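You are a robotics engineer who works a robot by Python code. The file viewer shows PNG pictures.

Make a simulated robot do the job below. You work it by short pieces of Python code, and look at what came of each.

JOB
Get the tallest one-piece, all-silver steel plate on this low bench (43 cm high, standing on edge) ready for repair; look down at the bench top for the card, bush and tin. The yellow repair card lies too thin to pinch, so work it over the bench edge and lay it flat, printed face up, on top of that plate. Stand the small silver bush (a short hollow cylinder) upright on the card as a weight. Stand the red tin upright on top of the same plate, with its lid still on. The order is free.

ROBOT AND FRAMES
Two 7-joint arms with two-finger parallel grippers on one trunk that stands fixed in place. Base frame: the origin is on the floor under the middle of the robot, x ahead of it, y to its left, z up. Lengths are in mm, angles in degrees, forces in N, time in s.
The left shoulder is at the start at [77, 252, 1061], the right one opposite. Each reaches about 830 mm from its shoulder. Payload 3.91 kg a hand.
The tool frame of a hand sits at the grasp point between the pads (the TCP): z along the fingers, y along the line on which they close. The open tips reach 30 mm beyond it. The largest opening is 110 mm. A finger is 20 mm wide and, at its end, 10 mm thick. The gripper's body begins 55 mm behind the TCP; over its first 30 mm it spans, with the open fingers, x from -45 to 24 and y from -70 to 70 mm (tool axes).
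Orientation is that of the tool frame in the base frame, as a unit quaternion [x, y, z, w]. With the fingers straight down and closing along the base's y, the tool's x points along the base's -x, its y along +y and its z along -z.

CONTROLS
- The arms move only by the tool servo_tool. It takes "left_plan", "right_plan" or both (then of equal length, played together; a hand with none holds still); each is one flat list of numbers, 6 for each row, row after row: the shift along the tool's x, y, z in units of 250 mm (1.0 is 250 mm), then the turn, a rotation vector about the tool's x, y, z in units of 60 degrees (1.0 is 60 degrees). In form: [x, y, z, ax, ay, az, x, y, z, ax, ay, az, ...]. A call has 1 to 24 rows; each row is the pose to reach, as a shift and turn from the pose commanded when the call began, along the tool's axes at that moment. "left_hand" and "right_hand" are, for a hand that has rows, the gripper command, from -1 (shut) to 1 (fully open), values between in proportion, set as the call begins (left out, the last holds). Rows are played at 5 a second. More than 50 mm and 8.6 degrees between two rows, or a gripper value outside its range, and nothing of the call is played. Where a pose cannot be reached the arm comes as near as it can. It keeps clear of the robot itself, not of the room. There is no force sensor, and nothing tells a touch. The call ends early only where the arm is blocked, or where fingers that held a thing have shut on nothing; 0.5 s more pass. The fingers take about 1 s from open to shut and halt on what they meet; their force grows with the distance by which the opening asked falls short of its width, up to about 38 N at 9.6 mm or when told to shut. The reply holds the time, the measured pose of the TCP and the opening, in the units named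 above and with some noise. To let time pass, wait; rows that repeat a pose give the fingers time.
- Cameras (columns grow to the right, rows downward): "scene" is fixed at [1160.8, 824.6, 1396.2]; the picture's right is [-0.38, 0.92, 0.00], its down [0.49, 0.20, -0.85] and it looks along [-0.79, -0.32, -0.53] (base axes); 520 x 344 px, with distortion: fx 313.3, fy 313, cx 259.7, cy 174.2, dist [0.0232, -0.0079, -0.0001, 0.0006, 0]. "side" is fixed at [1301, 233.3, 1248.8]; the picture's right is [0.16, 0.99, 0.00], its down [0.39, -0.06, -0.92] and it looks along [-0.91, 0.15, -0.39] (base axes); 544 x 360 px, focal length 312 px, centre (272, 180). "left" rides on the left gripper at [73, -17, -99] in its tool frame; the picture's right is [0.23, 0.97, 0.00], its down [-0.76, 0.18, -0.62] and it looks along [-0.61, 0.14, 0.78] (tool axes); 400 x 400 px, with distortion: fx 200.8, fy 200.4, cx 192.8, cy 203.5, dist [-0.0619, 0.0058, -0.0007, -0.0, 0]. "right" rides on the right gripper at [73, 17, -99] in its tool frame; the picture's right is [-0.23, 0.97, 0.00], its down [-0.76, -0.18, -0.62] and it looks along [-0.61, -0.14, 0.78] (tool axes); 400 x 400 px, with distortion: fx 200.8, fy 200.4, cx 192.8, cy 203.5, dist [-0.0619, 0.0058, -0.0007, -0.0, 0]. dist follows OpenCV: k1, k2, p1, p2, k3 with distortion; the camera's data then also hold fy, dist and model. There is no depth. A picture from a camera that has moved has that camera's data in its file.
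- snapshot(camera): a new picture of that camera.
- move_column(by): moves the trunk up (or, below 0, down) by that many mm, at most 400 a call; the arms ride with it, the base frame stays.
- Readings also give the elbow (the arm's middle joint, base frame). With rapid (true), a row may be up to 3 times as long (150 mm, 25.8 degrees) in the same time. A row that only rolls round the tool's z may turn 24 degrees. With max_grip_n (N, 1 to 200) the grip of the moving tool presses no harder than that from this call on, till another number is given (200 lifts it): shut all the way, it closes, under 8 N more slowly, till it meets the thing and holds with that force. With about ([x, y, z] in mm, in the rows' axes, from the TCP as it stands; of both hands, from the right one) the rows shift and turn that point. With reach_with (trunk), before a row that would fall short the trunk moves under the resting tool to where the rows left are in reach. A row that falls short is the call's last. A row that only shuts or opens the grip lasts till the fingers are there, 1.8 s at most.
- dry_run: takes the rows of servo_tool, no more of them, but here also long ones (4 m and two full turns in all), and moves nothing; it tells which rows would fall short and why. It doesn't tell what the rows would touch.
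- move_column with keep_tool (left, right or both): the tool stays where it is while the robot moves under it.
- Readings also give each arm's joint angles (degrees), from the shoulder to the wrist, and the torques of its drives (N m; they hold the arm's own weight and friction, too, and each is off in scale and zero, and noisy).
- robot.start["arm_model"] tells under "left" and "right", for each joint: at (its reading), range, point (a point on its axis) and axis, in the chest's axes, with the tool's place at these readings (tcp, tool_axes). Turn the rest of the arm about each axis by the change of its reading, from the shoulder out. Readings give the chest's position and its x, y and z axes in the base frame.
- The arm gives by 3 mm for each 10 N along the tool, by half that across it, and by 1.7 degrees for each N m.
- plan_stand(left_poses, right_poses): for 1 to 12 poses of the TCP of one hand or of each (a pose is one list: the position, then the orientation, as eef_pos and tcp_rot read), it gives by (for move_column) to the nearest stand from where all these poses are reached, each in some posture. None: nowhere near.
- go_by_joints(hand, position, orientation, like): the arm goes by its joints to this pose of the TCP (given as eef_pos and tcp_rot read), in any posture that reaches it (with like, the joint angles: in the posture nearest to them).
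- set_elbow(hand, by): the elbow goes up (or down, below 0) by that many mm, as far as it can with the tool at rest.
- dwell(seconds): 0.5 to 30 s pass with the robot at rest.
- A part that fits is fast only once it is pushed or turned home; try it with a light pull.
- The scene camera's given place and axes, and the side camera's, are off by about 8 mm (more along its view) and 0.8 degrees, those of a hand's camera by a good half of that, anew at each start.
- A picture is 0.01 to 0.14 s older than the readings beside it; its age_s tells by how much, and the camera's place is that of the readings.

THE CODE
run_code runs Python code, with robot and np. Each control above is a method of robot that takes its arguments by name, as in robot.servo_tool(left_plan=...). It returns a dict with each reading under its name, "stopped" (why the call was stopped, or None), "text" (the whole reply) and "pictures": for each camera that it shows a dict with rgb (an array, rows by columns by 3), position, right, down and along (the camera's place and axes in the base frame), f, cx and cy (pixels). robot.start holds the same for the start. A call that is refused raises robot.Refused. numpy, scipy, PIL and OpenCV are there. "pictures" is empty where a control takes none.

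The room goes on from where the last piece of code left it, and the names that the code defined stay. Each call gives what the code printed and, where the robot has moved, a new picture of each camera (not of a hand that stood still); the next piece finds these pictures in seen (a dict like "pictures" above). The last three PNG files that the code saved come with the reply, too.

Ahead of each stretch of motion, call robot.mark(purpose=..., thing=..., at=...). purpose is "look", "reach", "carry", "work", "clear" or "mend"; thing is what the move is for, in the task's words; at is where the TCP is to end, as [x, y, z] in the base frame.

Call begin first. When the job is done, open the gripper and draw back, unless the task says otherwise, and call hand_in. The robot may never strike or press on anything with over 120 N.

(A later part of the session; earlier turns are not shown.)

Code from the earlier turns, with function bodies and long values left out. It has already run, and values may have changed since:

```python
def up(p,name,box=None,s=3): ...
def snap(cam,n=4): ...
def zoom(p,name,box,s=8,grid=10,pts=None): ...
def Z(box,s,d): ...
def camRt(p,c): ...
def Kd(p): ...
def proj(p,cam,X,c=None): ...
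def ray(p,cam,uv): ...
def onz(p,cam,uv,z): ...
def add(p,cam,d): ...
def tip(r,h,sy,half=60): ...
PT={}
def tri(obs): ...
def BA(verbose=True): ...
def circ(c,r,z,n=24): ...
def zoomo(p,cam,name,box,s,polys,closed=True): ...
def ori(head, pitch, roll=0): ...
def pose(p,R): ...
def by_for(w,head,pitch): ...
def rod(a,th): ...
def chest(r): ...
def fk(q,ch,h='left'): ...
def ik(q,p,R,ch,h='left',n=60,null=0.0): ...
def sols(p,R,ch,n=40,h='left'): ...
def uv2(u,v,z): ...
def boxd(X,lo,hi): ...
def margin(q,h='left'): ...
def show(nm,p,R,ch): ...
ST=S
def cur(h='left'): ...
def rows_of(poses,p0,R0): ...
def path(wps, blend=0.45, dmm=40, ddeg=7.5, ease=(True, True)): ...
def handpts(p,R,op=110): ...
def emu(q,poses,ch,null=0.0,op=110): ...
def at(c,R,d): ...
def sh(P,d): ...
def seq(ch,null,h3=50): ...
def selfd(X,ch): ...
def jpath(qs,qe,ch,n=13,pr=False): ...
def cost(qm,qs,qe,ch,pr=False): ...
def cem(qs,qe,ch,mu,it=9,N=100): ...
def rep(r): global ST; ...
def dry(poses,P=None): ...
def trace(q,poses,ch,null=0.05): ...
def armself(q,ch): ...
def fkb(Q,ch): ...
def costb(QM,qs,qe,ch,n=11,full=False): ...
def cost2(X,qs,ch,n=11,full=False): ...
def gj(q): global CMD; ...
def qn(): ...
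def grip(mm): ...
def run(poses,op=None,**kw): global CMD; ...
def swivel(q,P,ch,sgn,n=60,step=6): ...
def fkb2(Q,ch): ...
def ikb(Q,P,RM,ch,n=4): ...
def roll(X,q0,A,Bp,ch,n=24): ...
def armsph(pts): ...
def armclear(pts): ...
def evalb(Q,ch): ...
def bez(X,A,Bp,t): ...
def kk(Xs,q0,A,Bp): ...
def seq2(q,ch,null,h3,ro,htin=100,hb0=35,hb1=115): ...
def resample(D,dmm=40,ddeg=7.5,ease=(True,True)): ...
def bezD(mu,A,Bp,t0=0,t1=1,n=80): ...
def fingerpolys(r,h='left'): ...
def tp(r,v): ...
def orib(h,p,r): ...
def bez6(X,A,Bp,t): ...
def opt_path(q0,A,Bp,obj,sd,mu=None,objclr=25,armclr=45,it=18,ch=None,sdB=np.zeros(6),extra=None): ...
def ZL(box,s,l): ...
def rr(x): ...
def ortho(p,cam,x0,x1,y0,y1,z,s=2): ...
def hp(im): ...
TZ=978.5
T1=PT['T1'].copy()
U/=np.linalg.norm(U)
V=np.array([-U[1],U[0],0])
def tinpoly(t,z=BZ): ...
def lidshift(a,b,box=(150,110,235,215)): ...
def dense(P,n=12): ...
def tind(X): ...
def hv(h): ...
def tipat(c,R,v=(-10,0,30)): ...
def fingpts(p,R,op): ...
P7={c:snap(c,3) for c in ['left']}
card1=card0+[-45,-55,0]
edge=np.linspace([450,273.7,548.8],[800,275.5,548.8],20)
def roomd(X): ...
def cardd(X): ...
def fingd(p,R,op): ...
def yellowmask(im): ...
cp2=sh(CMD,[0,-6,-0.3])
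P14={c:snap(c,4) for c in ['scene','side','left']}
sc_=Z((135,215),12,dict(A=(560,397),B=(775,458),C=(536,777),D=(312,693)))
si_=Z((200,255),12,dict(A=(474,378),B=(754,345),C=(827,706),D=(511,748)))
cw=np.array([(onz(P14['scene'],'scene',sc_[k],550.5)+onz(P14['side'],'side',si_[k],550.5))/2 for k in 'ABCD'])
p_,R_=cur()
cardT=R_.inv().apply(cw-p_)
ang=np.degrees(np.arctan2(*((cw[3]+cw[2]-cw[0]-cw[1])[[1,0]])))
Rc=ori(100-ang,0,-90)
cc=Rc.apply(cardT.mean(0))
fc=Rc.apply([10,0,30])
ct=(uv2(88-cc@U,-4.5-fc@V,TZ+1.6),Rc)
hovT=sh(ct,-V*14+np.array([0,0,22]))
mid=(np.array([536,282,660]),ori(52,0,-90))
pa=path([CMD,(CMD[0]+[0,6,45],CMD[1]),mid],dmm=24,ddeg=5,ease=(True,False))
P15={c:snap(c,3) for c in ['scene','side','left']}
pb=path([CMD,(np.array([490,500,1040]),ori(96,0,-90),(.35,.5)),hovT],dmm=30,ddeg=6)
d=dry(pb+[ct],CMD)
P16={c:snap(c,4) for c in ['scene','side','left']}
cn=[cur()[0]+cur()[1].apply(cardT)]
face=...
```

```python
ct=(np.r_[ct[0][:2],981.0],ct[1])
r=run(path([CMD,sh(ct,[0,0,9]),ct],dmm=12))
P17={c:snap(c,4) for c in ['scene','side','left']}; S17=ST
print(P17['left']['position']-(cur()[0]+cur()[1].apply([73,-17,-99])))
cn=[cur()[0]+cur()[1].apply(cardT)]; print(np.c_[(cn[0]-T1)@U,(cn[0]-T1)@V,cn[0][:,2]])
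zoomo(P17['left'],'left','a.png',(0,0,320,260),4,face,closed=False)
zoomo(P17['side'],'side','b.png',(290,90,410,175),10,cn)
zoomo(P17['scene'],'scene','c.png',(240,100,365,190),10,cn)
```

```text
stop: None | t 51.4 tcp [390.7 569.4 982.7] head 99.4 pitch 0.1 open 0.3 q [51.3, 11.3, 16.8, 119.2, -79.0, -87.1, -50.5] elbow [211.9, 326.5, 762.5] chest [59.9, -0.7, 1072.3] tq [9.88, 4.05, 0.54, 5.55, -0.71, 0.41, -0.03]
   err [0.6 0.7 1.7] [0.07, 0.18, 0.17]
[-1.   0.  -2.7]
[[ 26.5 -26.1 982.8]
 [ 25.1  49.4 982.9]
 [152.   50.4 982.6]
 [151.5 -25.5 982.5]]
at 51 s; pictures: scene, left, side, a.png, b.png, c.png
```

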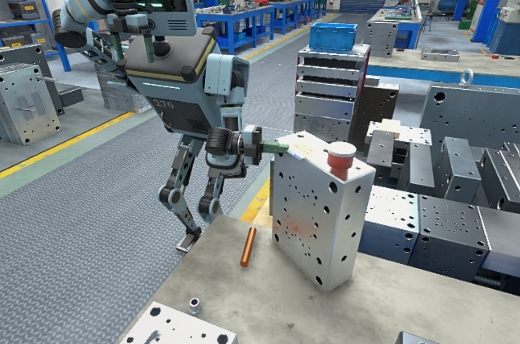

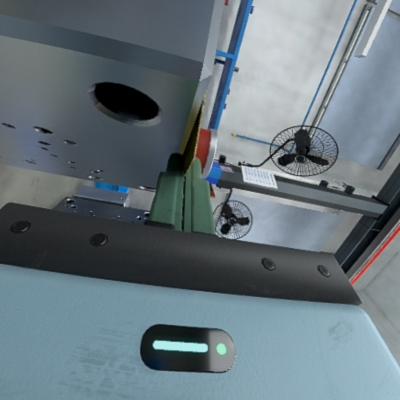

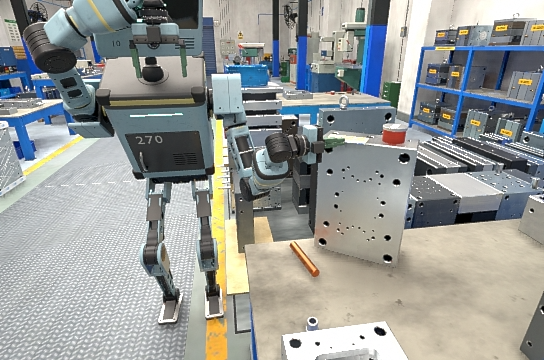

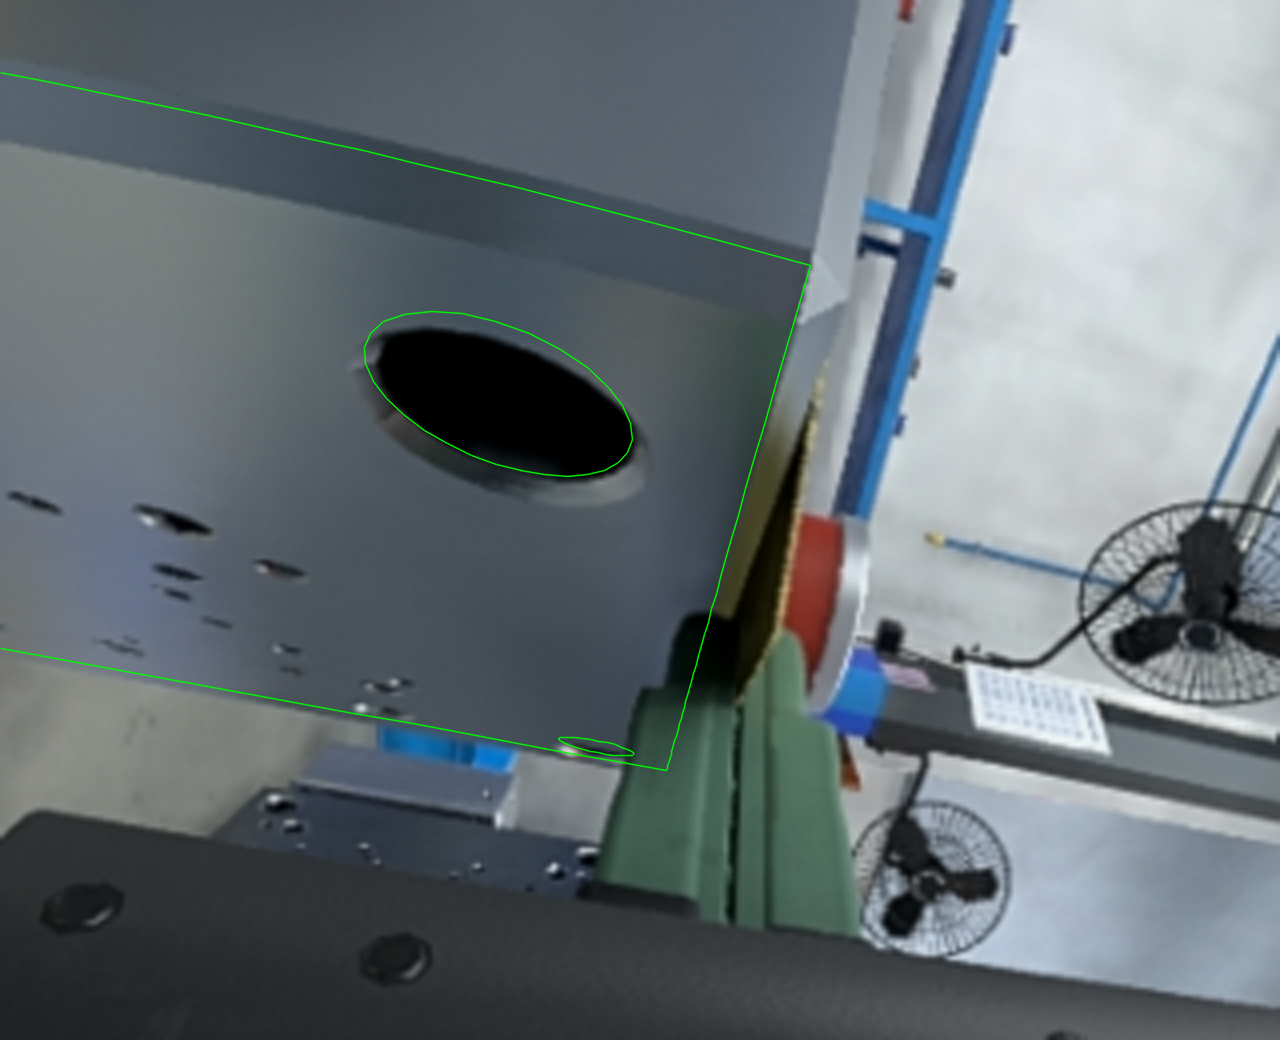

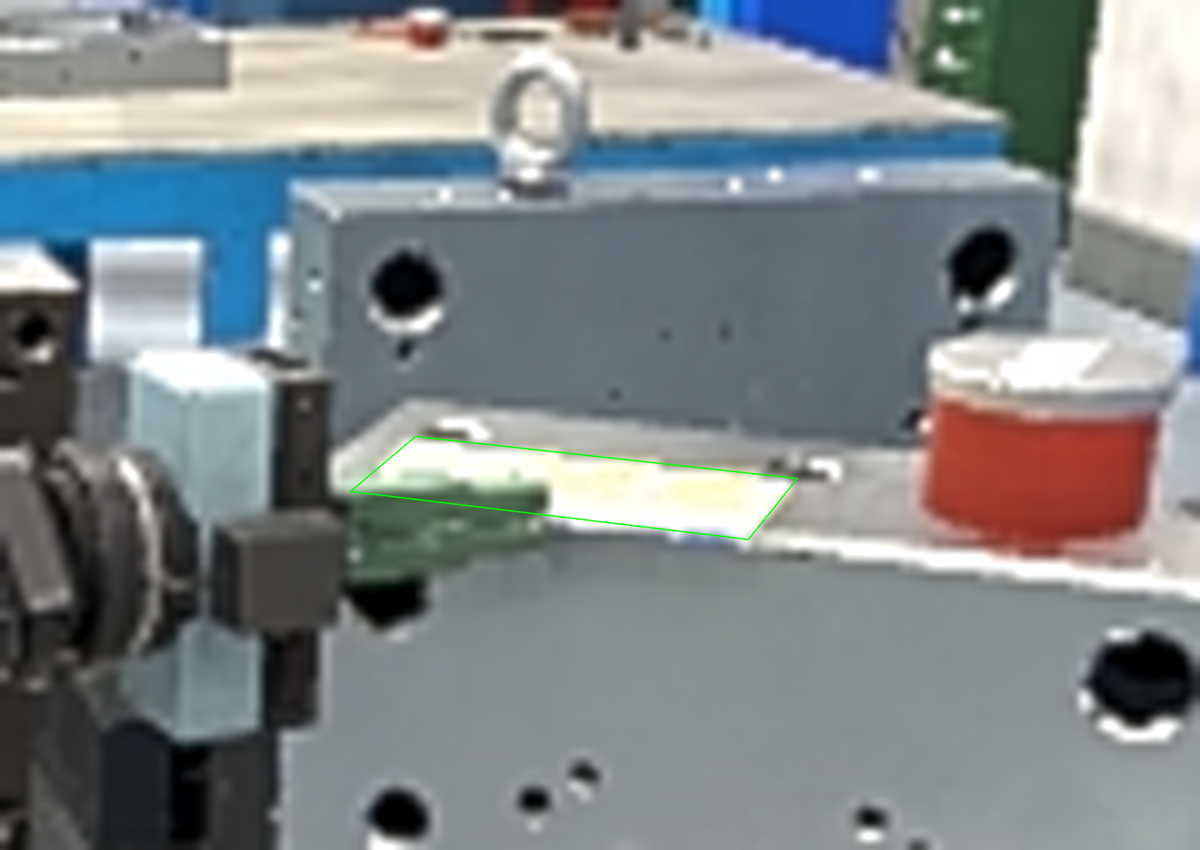

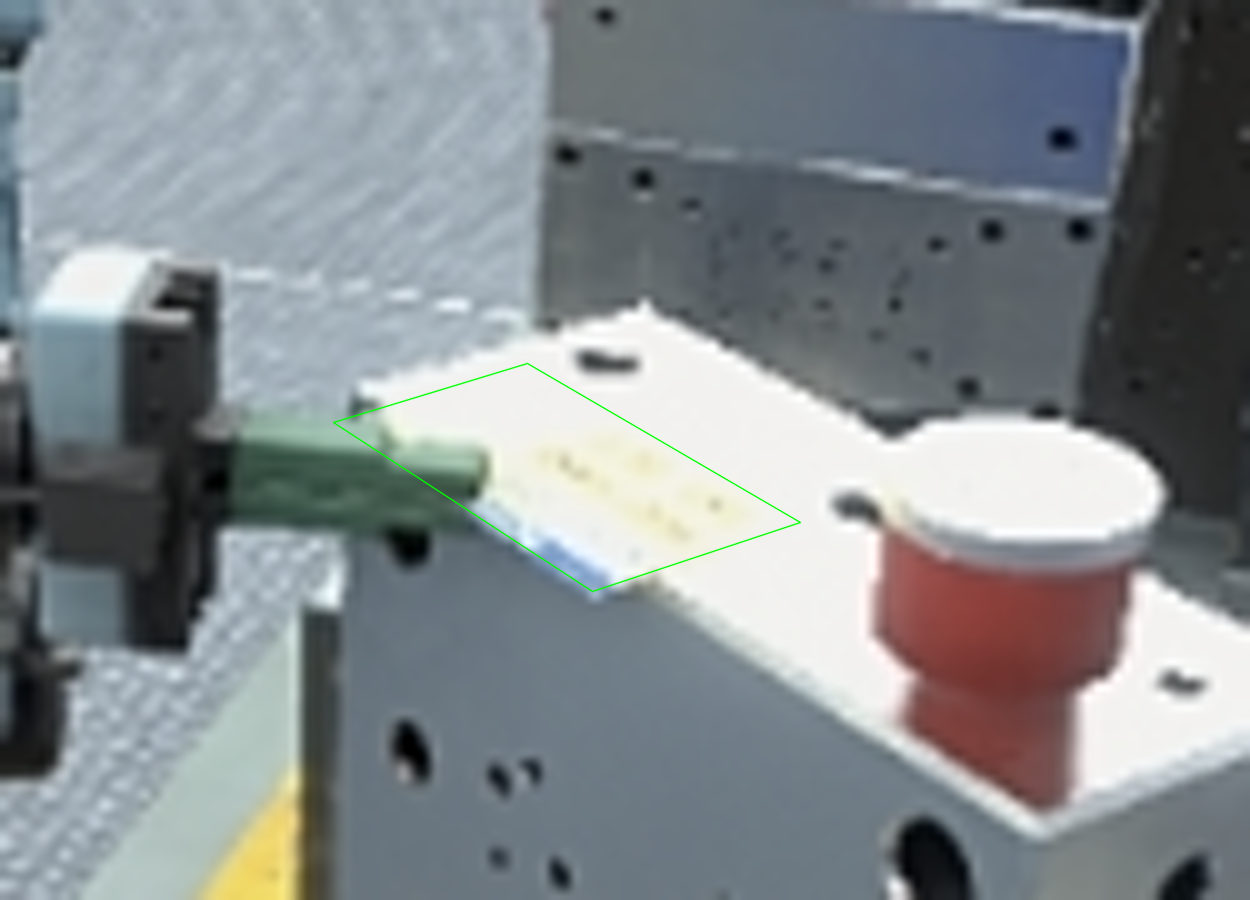

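```python
def toL(X): X=np.atleast_2d(X); return np.stack([(X-T1)@U,(X-T1)@V,X[:,2]],1)
def cardd(X): return boxd(toL(X),[24,-27,978.5],[153,51,980])
for hd in (115,125):
    Rs=ori(hd,42,0); s0=tipat(uv2(88,26,TZ+0.8),Rs); hs=sh(s0,-V*4+np.array([0,0,16]))
    W=[CMD,(CMD[0]-V*46-U*4,CMD[1],(.35,.25)),(uv2(60,-72,1022),ori(108,18,-48),(.5,.5)),(hs[0]+[0,0,14]-V*14,ori(hd-2,39,-5),(.3,.5)),hs]
    ps=path(W,dmm=24,ddeg=8.2); Dn=path(W,dmm=5,ddeg=3)
    print(hd,len(ps),emu(qn(),ps+[s0,sh(s0,V*25),sh(s0,V*50)],chest(ST),op=36)[1],dry(ps+[s0,sh(s0,V*50)],CMD))
    print([round(min(cardd(fingd(*P_,36)).min(),cardd(handpts(*P_)[4:]).min())) for P_ in Dn]); print(min(tind(np.r_[fingd(*P_,36),handpts(*P_)[4:]]).min() for P_ in Dn+[s0,sh(s0,V*50)]))
```

```text
115 15 q [  79.   18.   37.  112.  -71. -112. -162.] elbow [321. 369. 866.] margin 1 armclr 25 bodyclr 31 err 0.2 n 18 every row is in reach
[16, 16, 16, 16, 16, 16, 18, 21, 23, 23, 23, 21, 20, 19, 18, 17, 15, 14, 13, 12, 13, 13, 13, 13, 12, 11, 10, 11, 13, 14, 16, 17, 19, 20, 22, 23, 24, 25, 24, 22, 18, 16, 15]
71.99485854020604
125 15 q [  82.   17.   37.  106.  -79. -111. -154.] elbow [332. 366. 879.] margin 0 armclr 32 bodyclr 31 err 0.1 n 18 every row is in reach
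[16, 16, 16, 16, 16, 16, 18, 21, 23, 23, 22, 21, 20, 19, 18, 16, 15, 14, 13, 12, 13, 14, 13, 13, 12, 10, 10, 12, 13, 15, 16, 18, 20, 21, 23, 24, 25, 24, 22, 18, 16, 15]
69.73277781193556
at 51 s; pictures: scene, side
```

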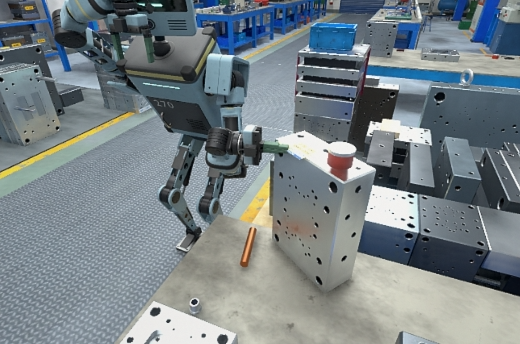

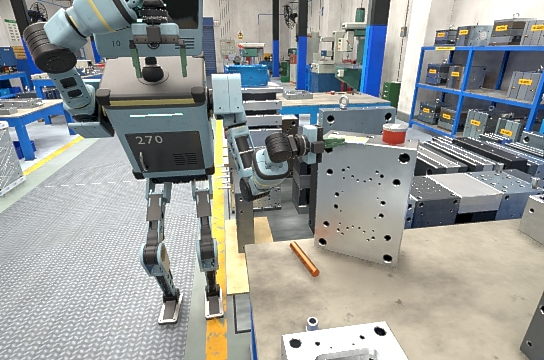

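```python
hd=125; Rs=ori(hd,37,0); s0=tipat(uv2(88,26,TZ+0.8),Rs); hs=sh(s0,-V*4+np.array([0,0,16]))
W=[CMD,(CMD[0]-V*48-U*4,CMD[1],(.35,.25)),(uv2(60,-75,1022),ori(108,16,-48),(.5,.5)),(hs[0]+[0,0,15]-V*14,ori(hd-2,35,-5),(.3,.5)),hs]
ps=path(W,dmm=24,ddeg=8.2); Dn=path(W,dmm=5,ddeg=3)
print(emu(qn(),ps+[s0,sh(s0,V*25),sh(s0,V*50)],chest(ST),op=36)[1],dry(ps+[s0,sh(s0,V*50)],CMD),min(min(cardd(fingd(*P_,36)).min(),cardd(handpts(*P_)[4:]).min()) for P_ in Dn))
robot.mark(purpose='clear',thing='yellow repair card',at=CMD[0].tolist())
r=run([CMD],36)
P18={c:snap(c,3) for c in ['scene','side','left']}
zoomo(P18['left'],'left','a.png',(0,0,320,260),4,face,closed=False)
zoomo(P18['scene'],'scene','c.png',(240,100,365,190),10,cn)
```

```text
q [  78.   18.   34.  107.  -78. -111. -152.] elbow [317. 371. 863.] margin 1 armclr 27 bodyclr 24 err 0.1 n 18 every row is in reach 11.646586122271115
stop: None | t 52.2 tcp [390.7 569.1 982.6] head 99.4 pitch 0.1 open 36.3 q [51.3, 11.3, 16.8, 119.2, -79.1, -87.1, -50.5] elbow [211.9, 326.5, 762.5] chest [59.9, -0.8, 1072.3] tq [10.26, 4.86, 0.96, 5.15, -0.62, 0.5, -0.05]
   err [0.6 0.4 1.6] [0.07, 0.18, 0.17]
at 52 s; pictures: scene, left, side, a.png, c.png
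```

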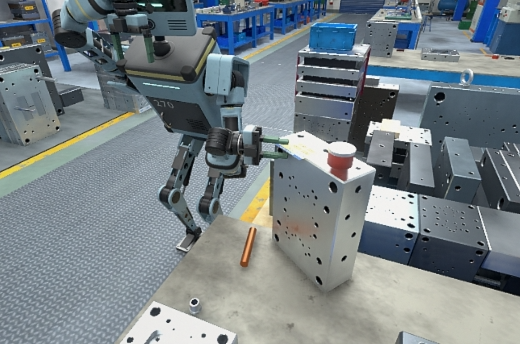

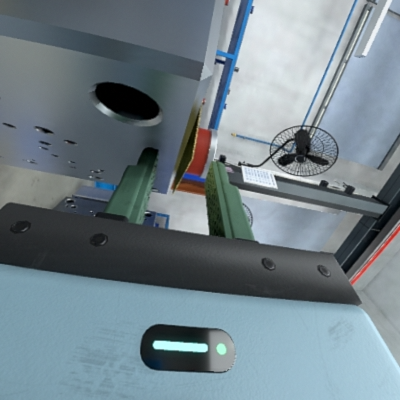

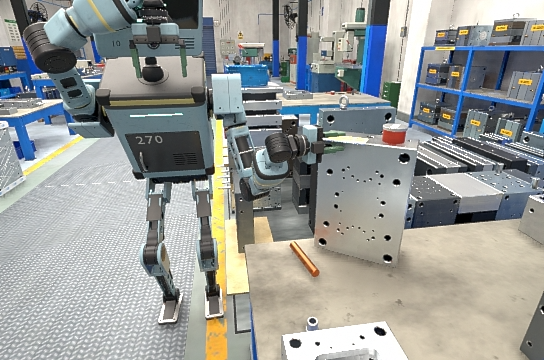

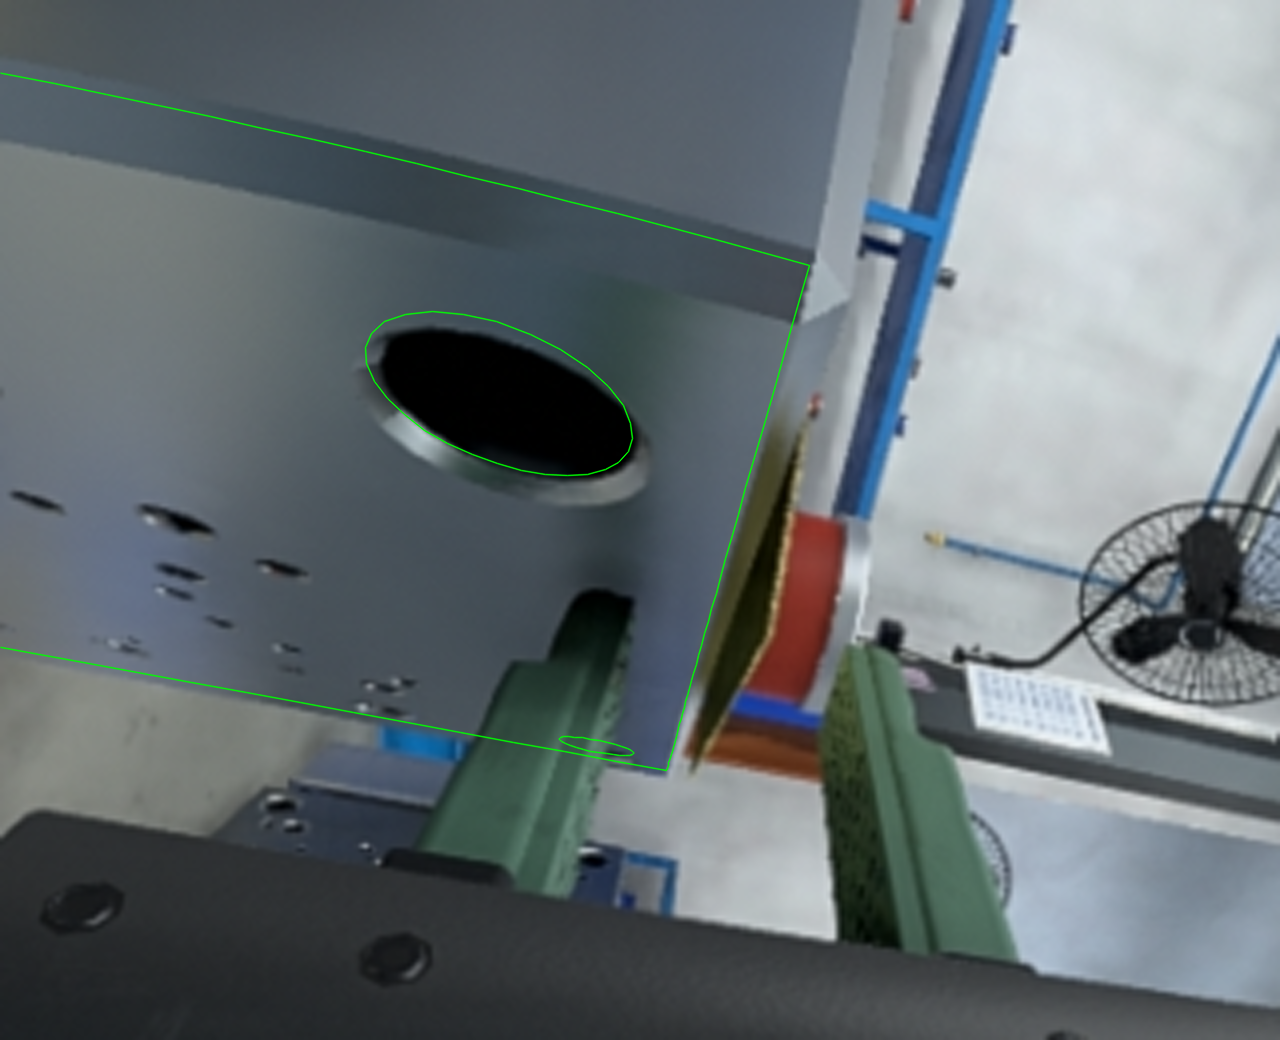

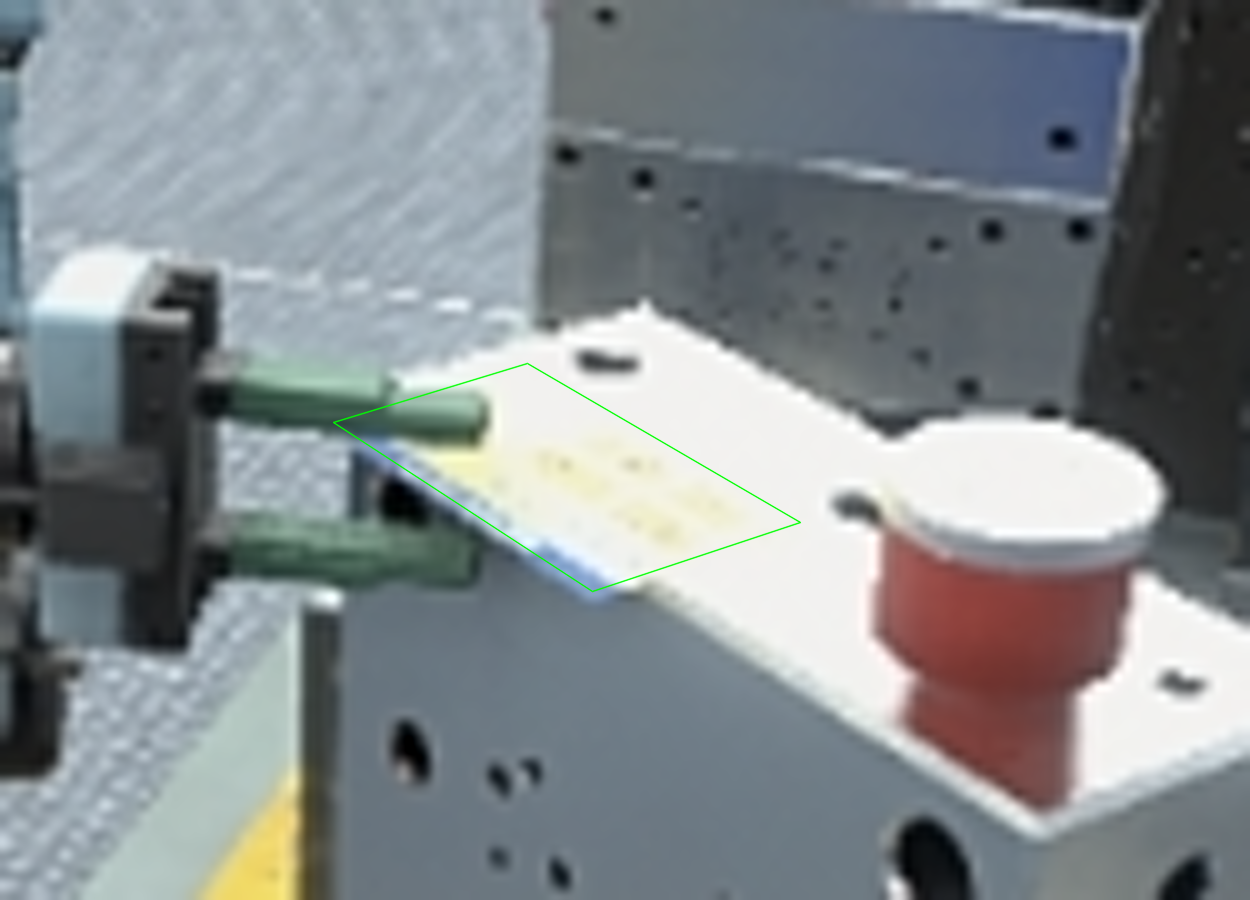

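```python
robot.mark(purpose='reach',thing='yellow repair card',at=s0[0].tolist())
r=run(ps)
P19={c:snap(c,3) for c in ['scene','left']}; S19=ST
print(P19['left']['position']-(cur()[0]+cur()[1].apply([73,-17,-99])))
print(emu(qn(),[s0,sh(s0,V*25),sh(s0,V*50)],chest(ST),op=36)[1])
cn[0][:,2]=979.3
top=[dense([uv2(0,0,TZ),uv2(297,0,TZ),uv2(297,122,TZ),uv2(0,122,TZ)])]+[circ(PT[k],r_,TZ) for k,r_ in(('h1',10),('h2',10))]
zoomo(P19['left'],'left','a.png',(0,0,400,280),4,top+[dense(cn[0])])
zoomo(P19['scene'],'scene','c.png',(170,70,380,220),6,cn)
```

```text
stop: None | t 55.6 tcp [ 371.2  605.6 1020.7] head 125.3 pitch 37.0 open 36.3 q [92.2, 2.0, 40.6, 101.7, -95.9, -97.3, -149.5] elbow [377.4, 284.6, 912.9] chest [60.0, -0.8, 1072.2] tq [15.3, 2.7, -4.55, 3.11, -0.46, 0.35, 0.0]
   err [ 1.1 -0.2 -0.6] [0.23, -0.04, 0.37]
[-1.1 -0.4 -0.3]
q [  89.    5.   46.  107.  -91.  -93. -154.] elbow [364. 303. 899.] margin 18 armclr 60 bodyclr 24 err 0.0 n 3
at 56 s; pictures: scene, left, side, a.png, c.png
```

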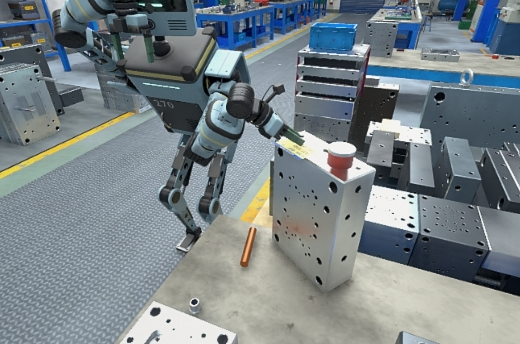

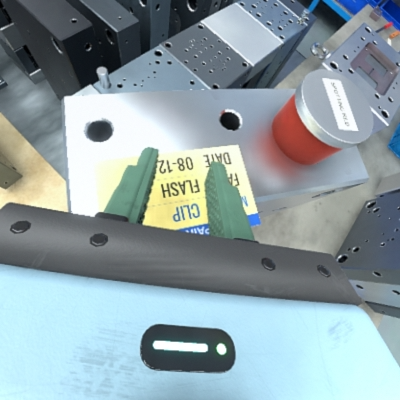

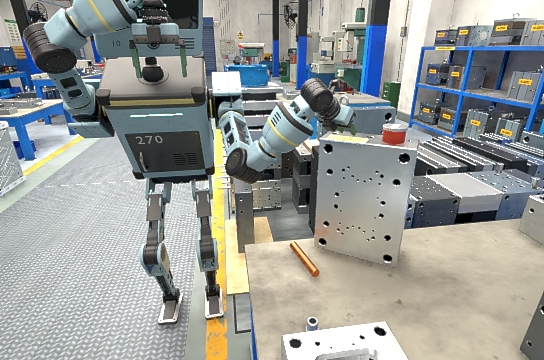

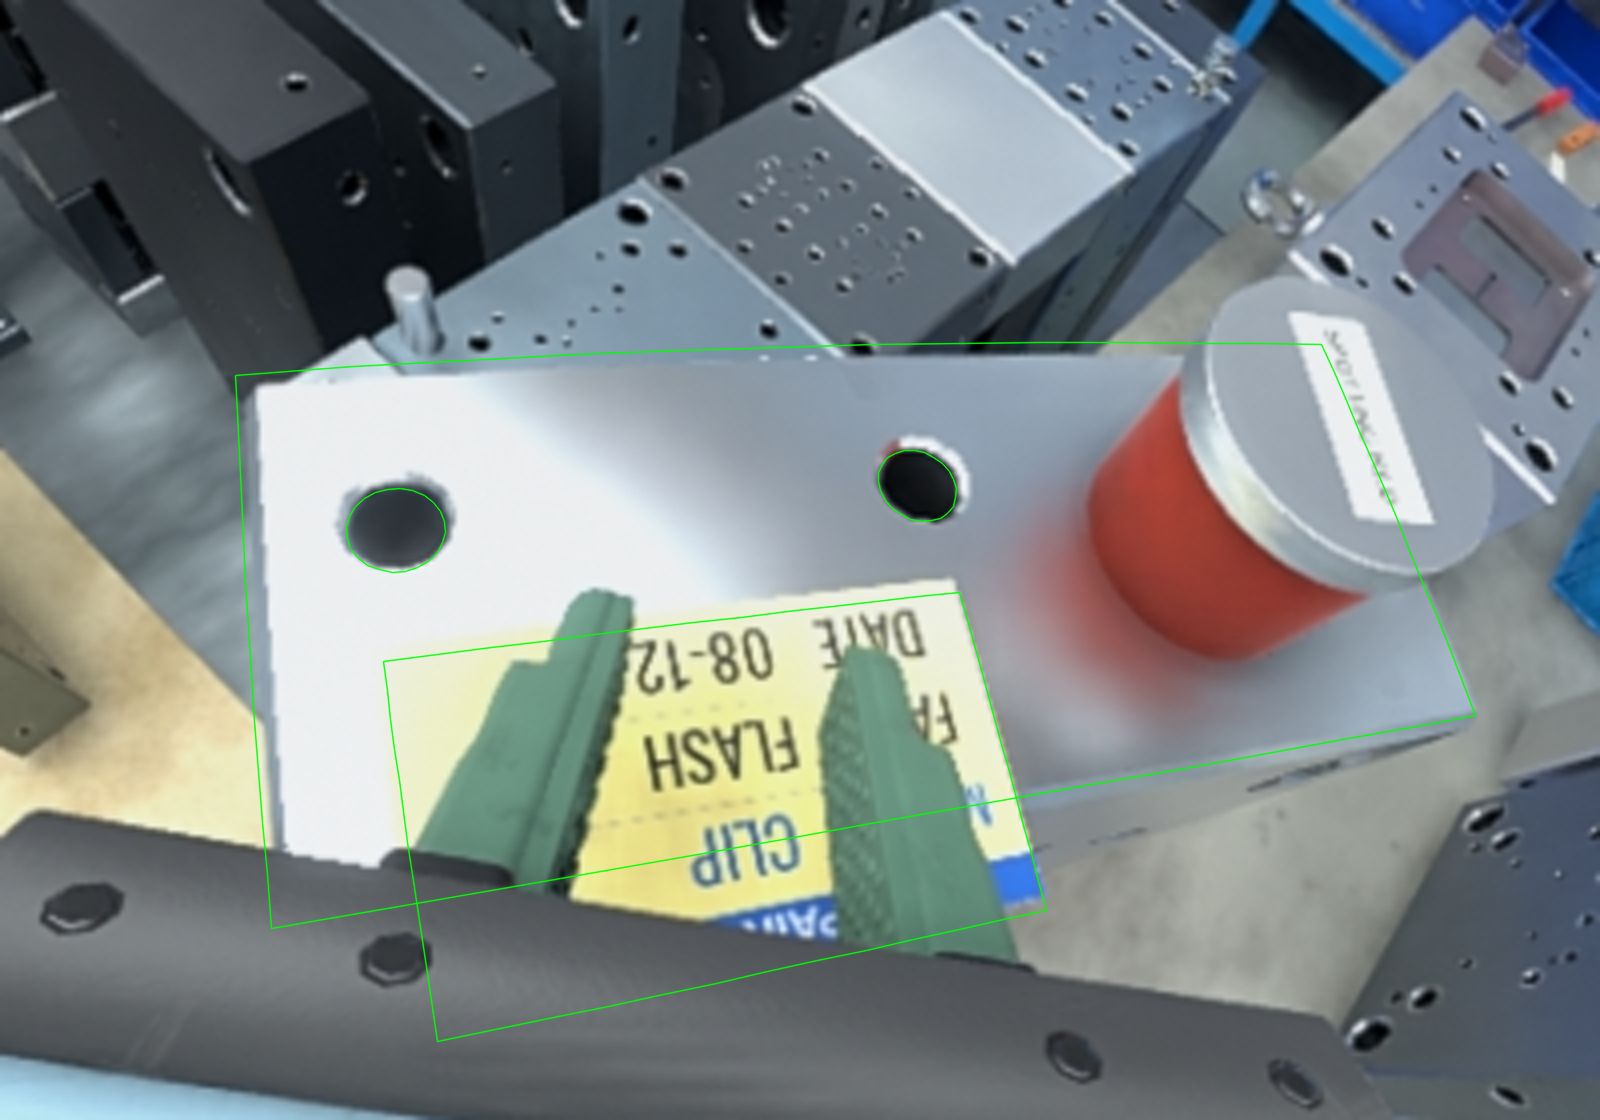

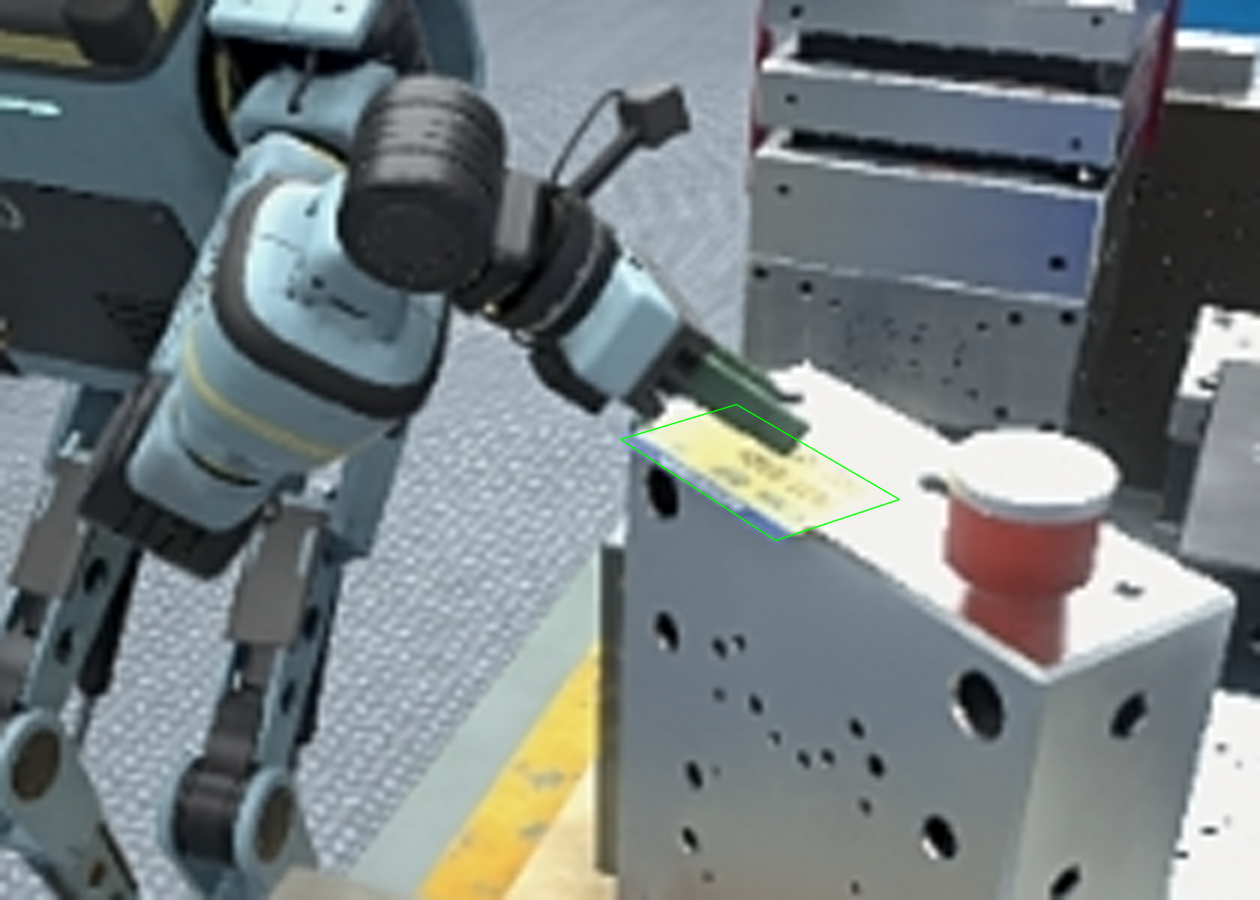

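```python
s0=tipat(uv2(88,26,TZ+0.8-1.6),Rs); s1=sh(s0,V*48)
robot.mark(purpose='work',thing='yellow repair card',at=s1[0].tolist())
ps=[sh(s0,[0,0,8]),sh(s0,[0,0,1.5]),s0]+path([s0,s1],dmm=10)
r=run(ps)
P20={c:snap(c,3) for c in ['scene','left']}; S20=ST
print(P20['left']['position']-(cur()[0]+cur()[1].apply([73,-17,-99])))
zoomo(P20['left'],'left','a.png',(0,0,400,280),4,top+[dense(cn[0]+V*50)])
zoomo(P20['scene'],'scene','c.png',(230,90,380,200),8,[cn[0]+V*50])
```

```text
stop: None | t 58.0 tcp [ 329.4  635.7 1006.8] head 125.0 pitch 36.8 open 36.3 q [89.3, 5.0, 45.2, 106.7, -91.1, -93.5, -153.9] elbow [365.4, 301.6, 898.3] chest [60.3, -0.8, 1071.4] tq [12.25, 2.76, -2.75, 2.92, 0.04, -0.22, -0.05]
   err [ 1.9 -0.1  3.1] [-0.04, 0.2, 0.0]
[-1.4 -0.5 -1.3]
at 58 s; pictures: scene, left, side, a.png, c.png
```

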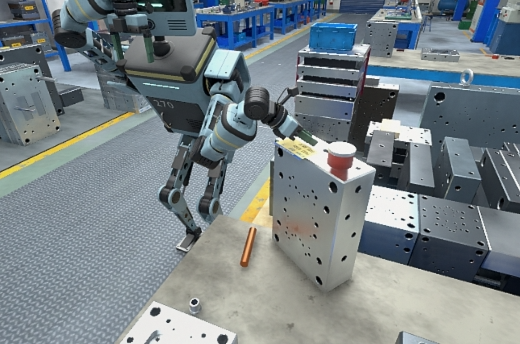

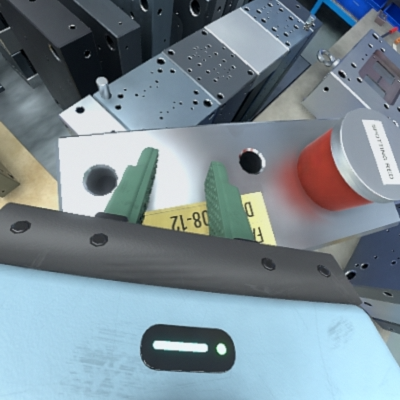

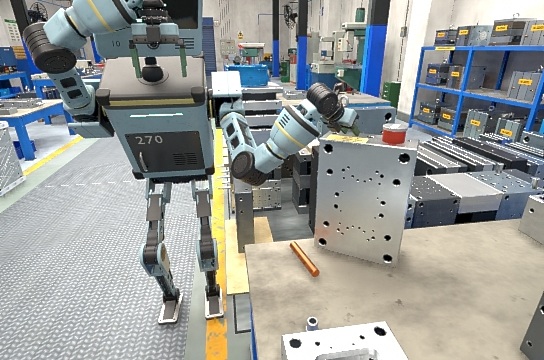

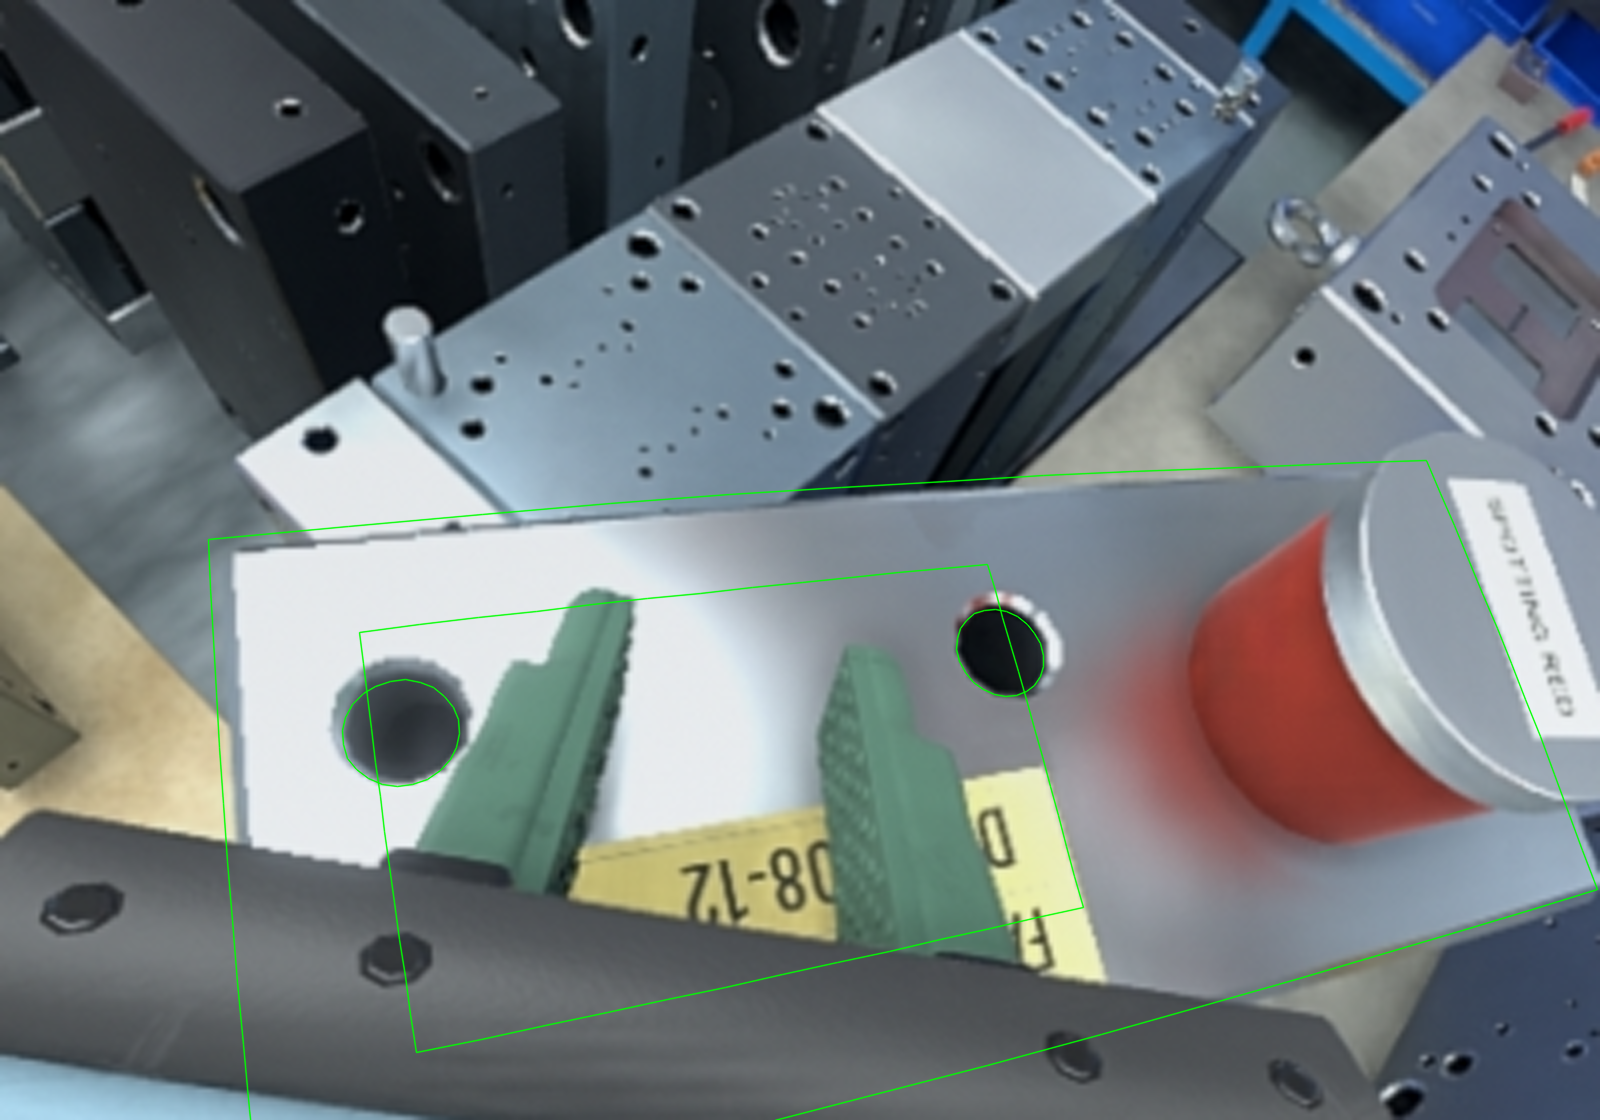

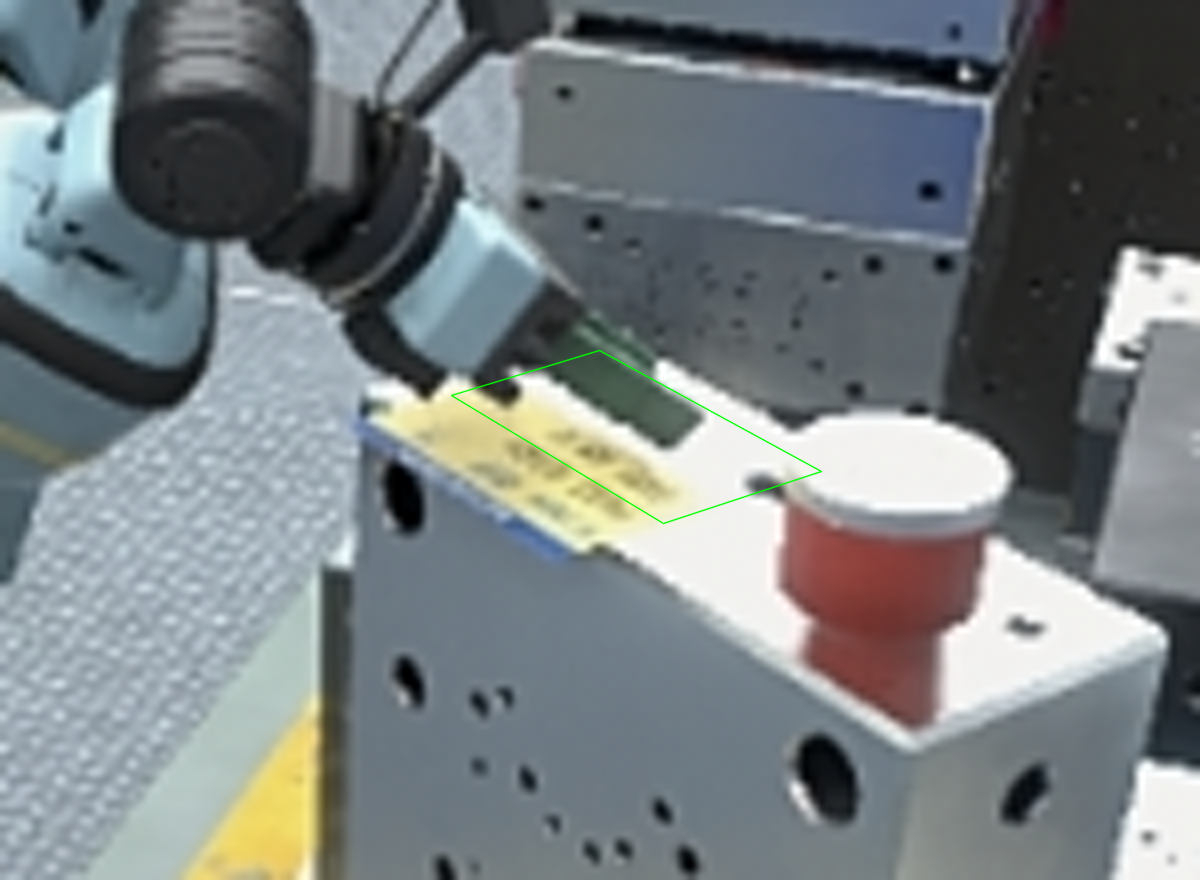

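```python
for nm,uv in dict(C=(1042,768),BC=(580,848),CD=(1105,976)).items(): print(nm,toL(onz(P20['left'],'left',(uv[0]/4-.5,uv[1]/4-.5),979.5)))
def cardd(X): return boxd(toL(X),[23,-24,978.5],[153,55,980])
Re=ori(145,10,0); e0=tipat(uv2(88,-34,978.0),Re); e1=tipat(uv2(88,3,978.0),Re)
W=[CMD,(CMD[0]+[0,0,22]-V*4,ori(126,35,0),(.4,.3)),(e0[0]+[0,0,26]-V*8,ori(143,12,0),(.3,.5)),e0]
ps=path(W,dmm=20,ddeg=7); Dn=path(W,dmm=4,ddeg=3)
print(emu(qn(),ps+[e1],chest(ST),op=58)[1]); d=dry(ps+[e1],CMD); print(d)
cd=[round(min(cardd(fingd(*P_,58)).min(),cardd(handpts(*P_)[4:]).min())) for P_ in Dn]; print(cd)
print([round(roomd(handpts(*P_)[4:]).min()) for P_ in Dn+[e1]],min(tind(np.r_[fingd(*P_,58),handpts(*P_)[4:]]).min() for P_ in Dn+[e1]))
assert 'every' in d and min(cd[3:])>=6
robot.mark(purpose='mend',thing='yellow repair card',at=e0[0].tolist())
r=run(ps,58)
P21={c:snap(c,3) for c in ['scene','left','side']}; S21=ST
def truep(p): return p['position']-cur()[1].apply([73,-17,-99])
print(truep(P21['left'])-CMD[0],[toL(truep(P21['left'])+cur()[1].apply([-10,s*31,30])) for s in(-1,1)])
zoomo(P21['left'],'left','a.png',(0,0,400,280),4,top)
zoomo(P21['scene'],'scene','c.png',(230,90,380,200),8,[])
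```

```text
C [[150.9  53.7 979.5]]
BC [[ 57.9  53.1 979.5]]
CD [[152.1  10.5 979.5]]
q [  83.    8.   34.   80. -114. -105. -123.] elbow [347. 312. 874.] margin 6 armclr 65 bodyclr 31 err 0.3 n 11
every row is in reach
[3, 6, 9, 12, 15, 17, 18, 19, 19, 20, 20, 20, 20, 20, 20, 20, 20, 20, 21, 21, 21, 21, 21, 21, 21, 21, 21, 21, 22, 21, 21, 21, 21, 21, 21, 20, 19, 16, 13, 11, 10, 10]
[25, 28, 31, 34, 37, 37, 38, 37, 38, 38, 40, 41, 43, 45, 48, 51, 54, 57, 61, 64, 68, 72, 75, 79, 83, 87, 91, 95, 99, 103, 107, 111, 115, 119, 123, 125, 127, 126, 125, 123, 121, 120, 86] 61.0229251800114
stop: None | t 60.4 tcp [429.8 572.3 993.4] head 144.8 pitch 10.0 open 57.9 q [89.8, 1.5, 39.7, 73.1, -122.8, -103.7, -117.1] elbow [367.4, 279.0, 901.1] chest [60.5, -0.4, 1071.4] tq [17.5, 2.0, -4.16, 5.27, -0.79, 0.18, -0.09]
   err [ 1.4 -0.1  0.3] [-0.18, -0.03, 0.26]
[ 1.1 -0.1 -0.6] [array([[ 57.6, -34.9, 977.5]]), array([[119.6, -35. , 977.2]])]
at 60 s; pictures: scene, left, side, a.png, c.png
```

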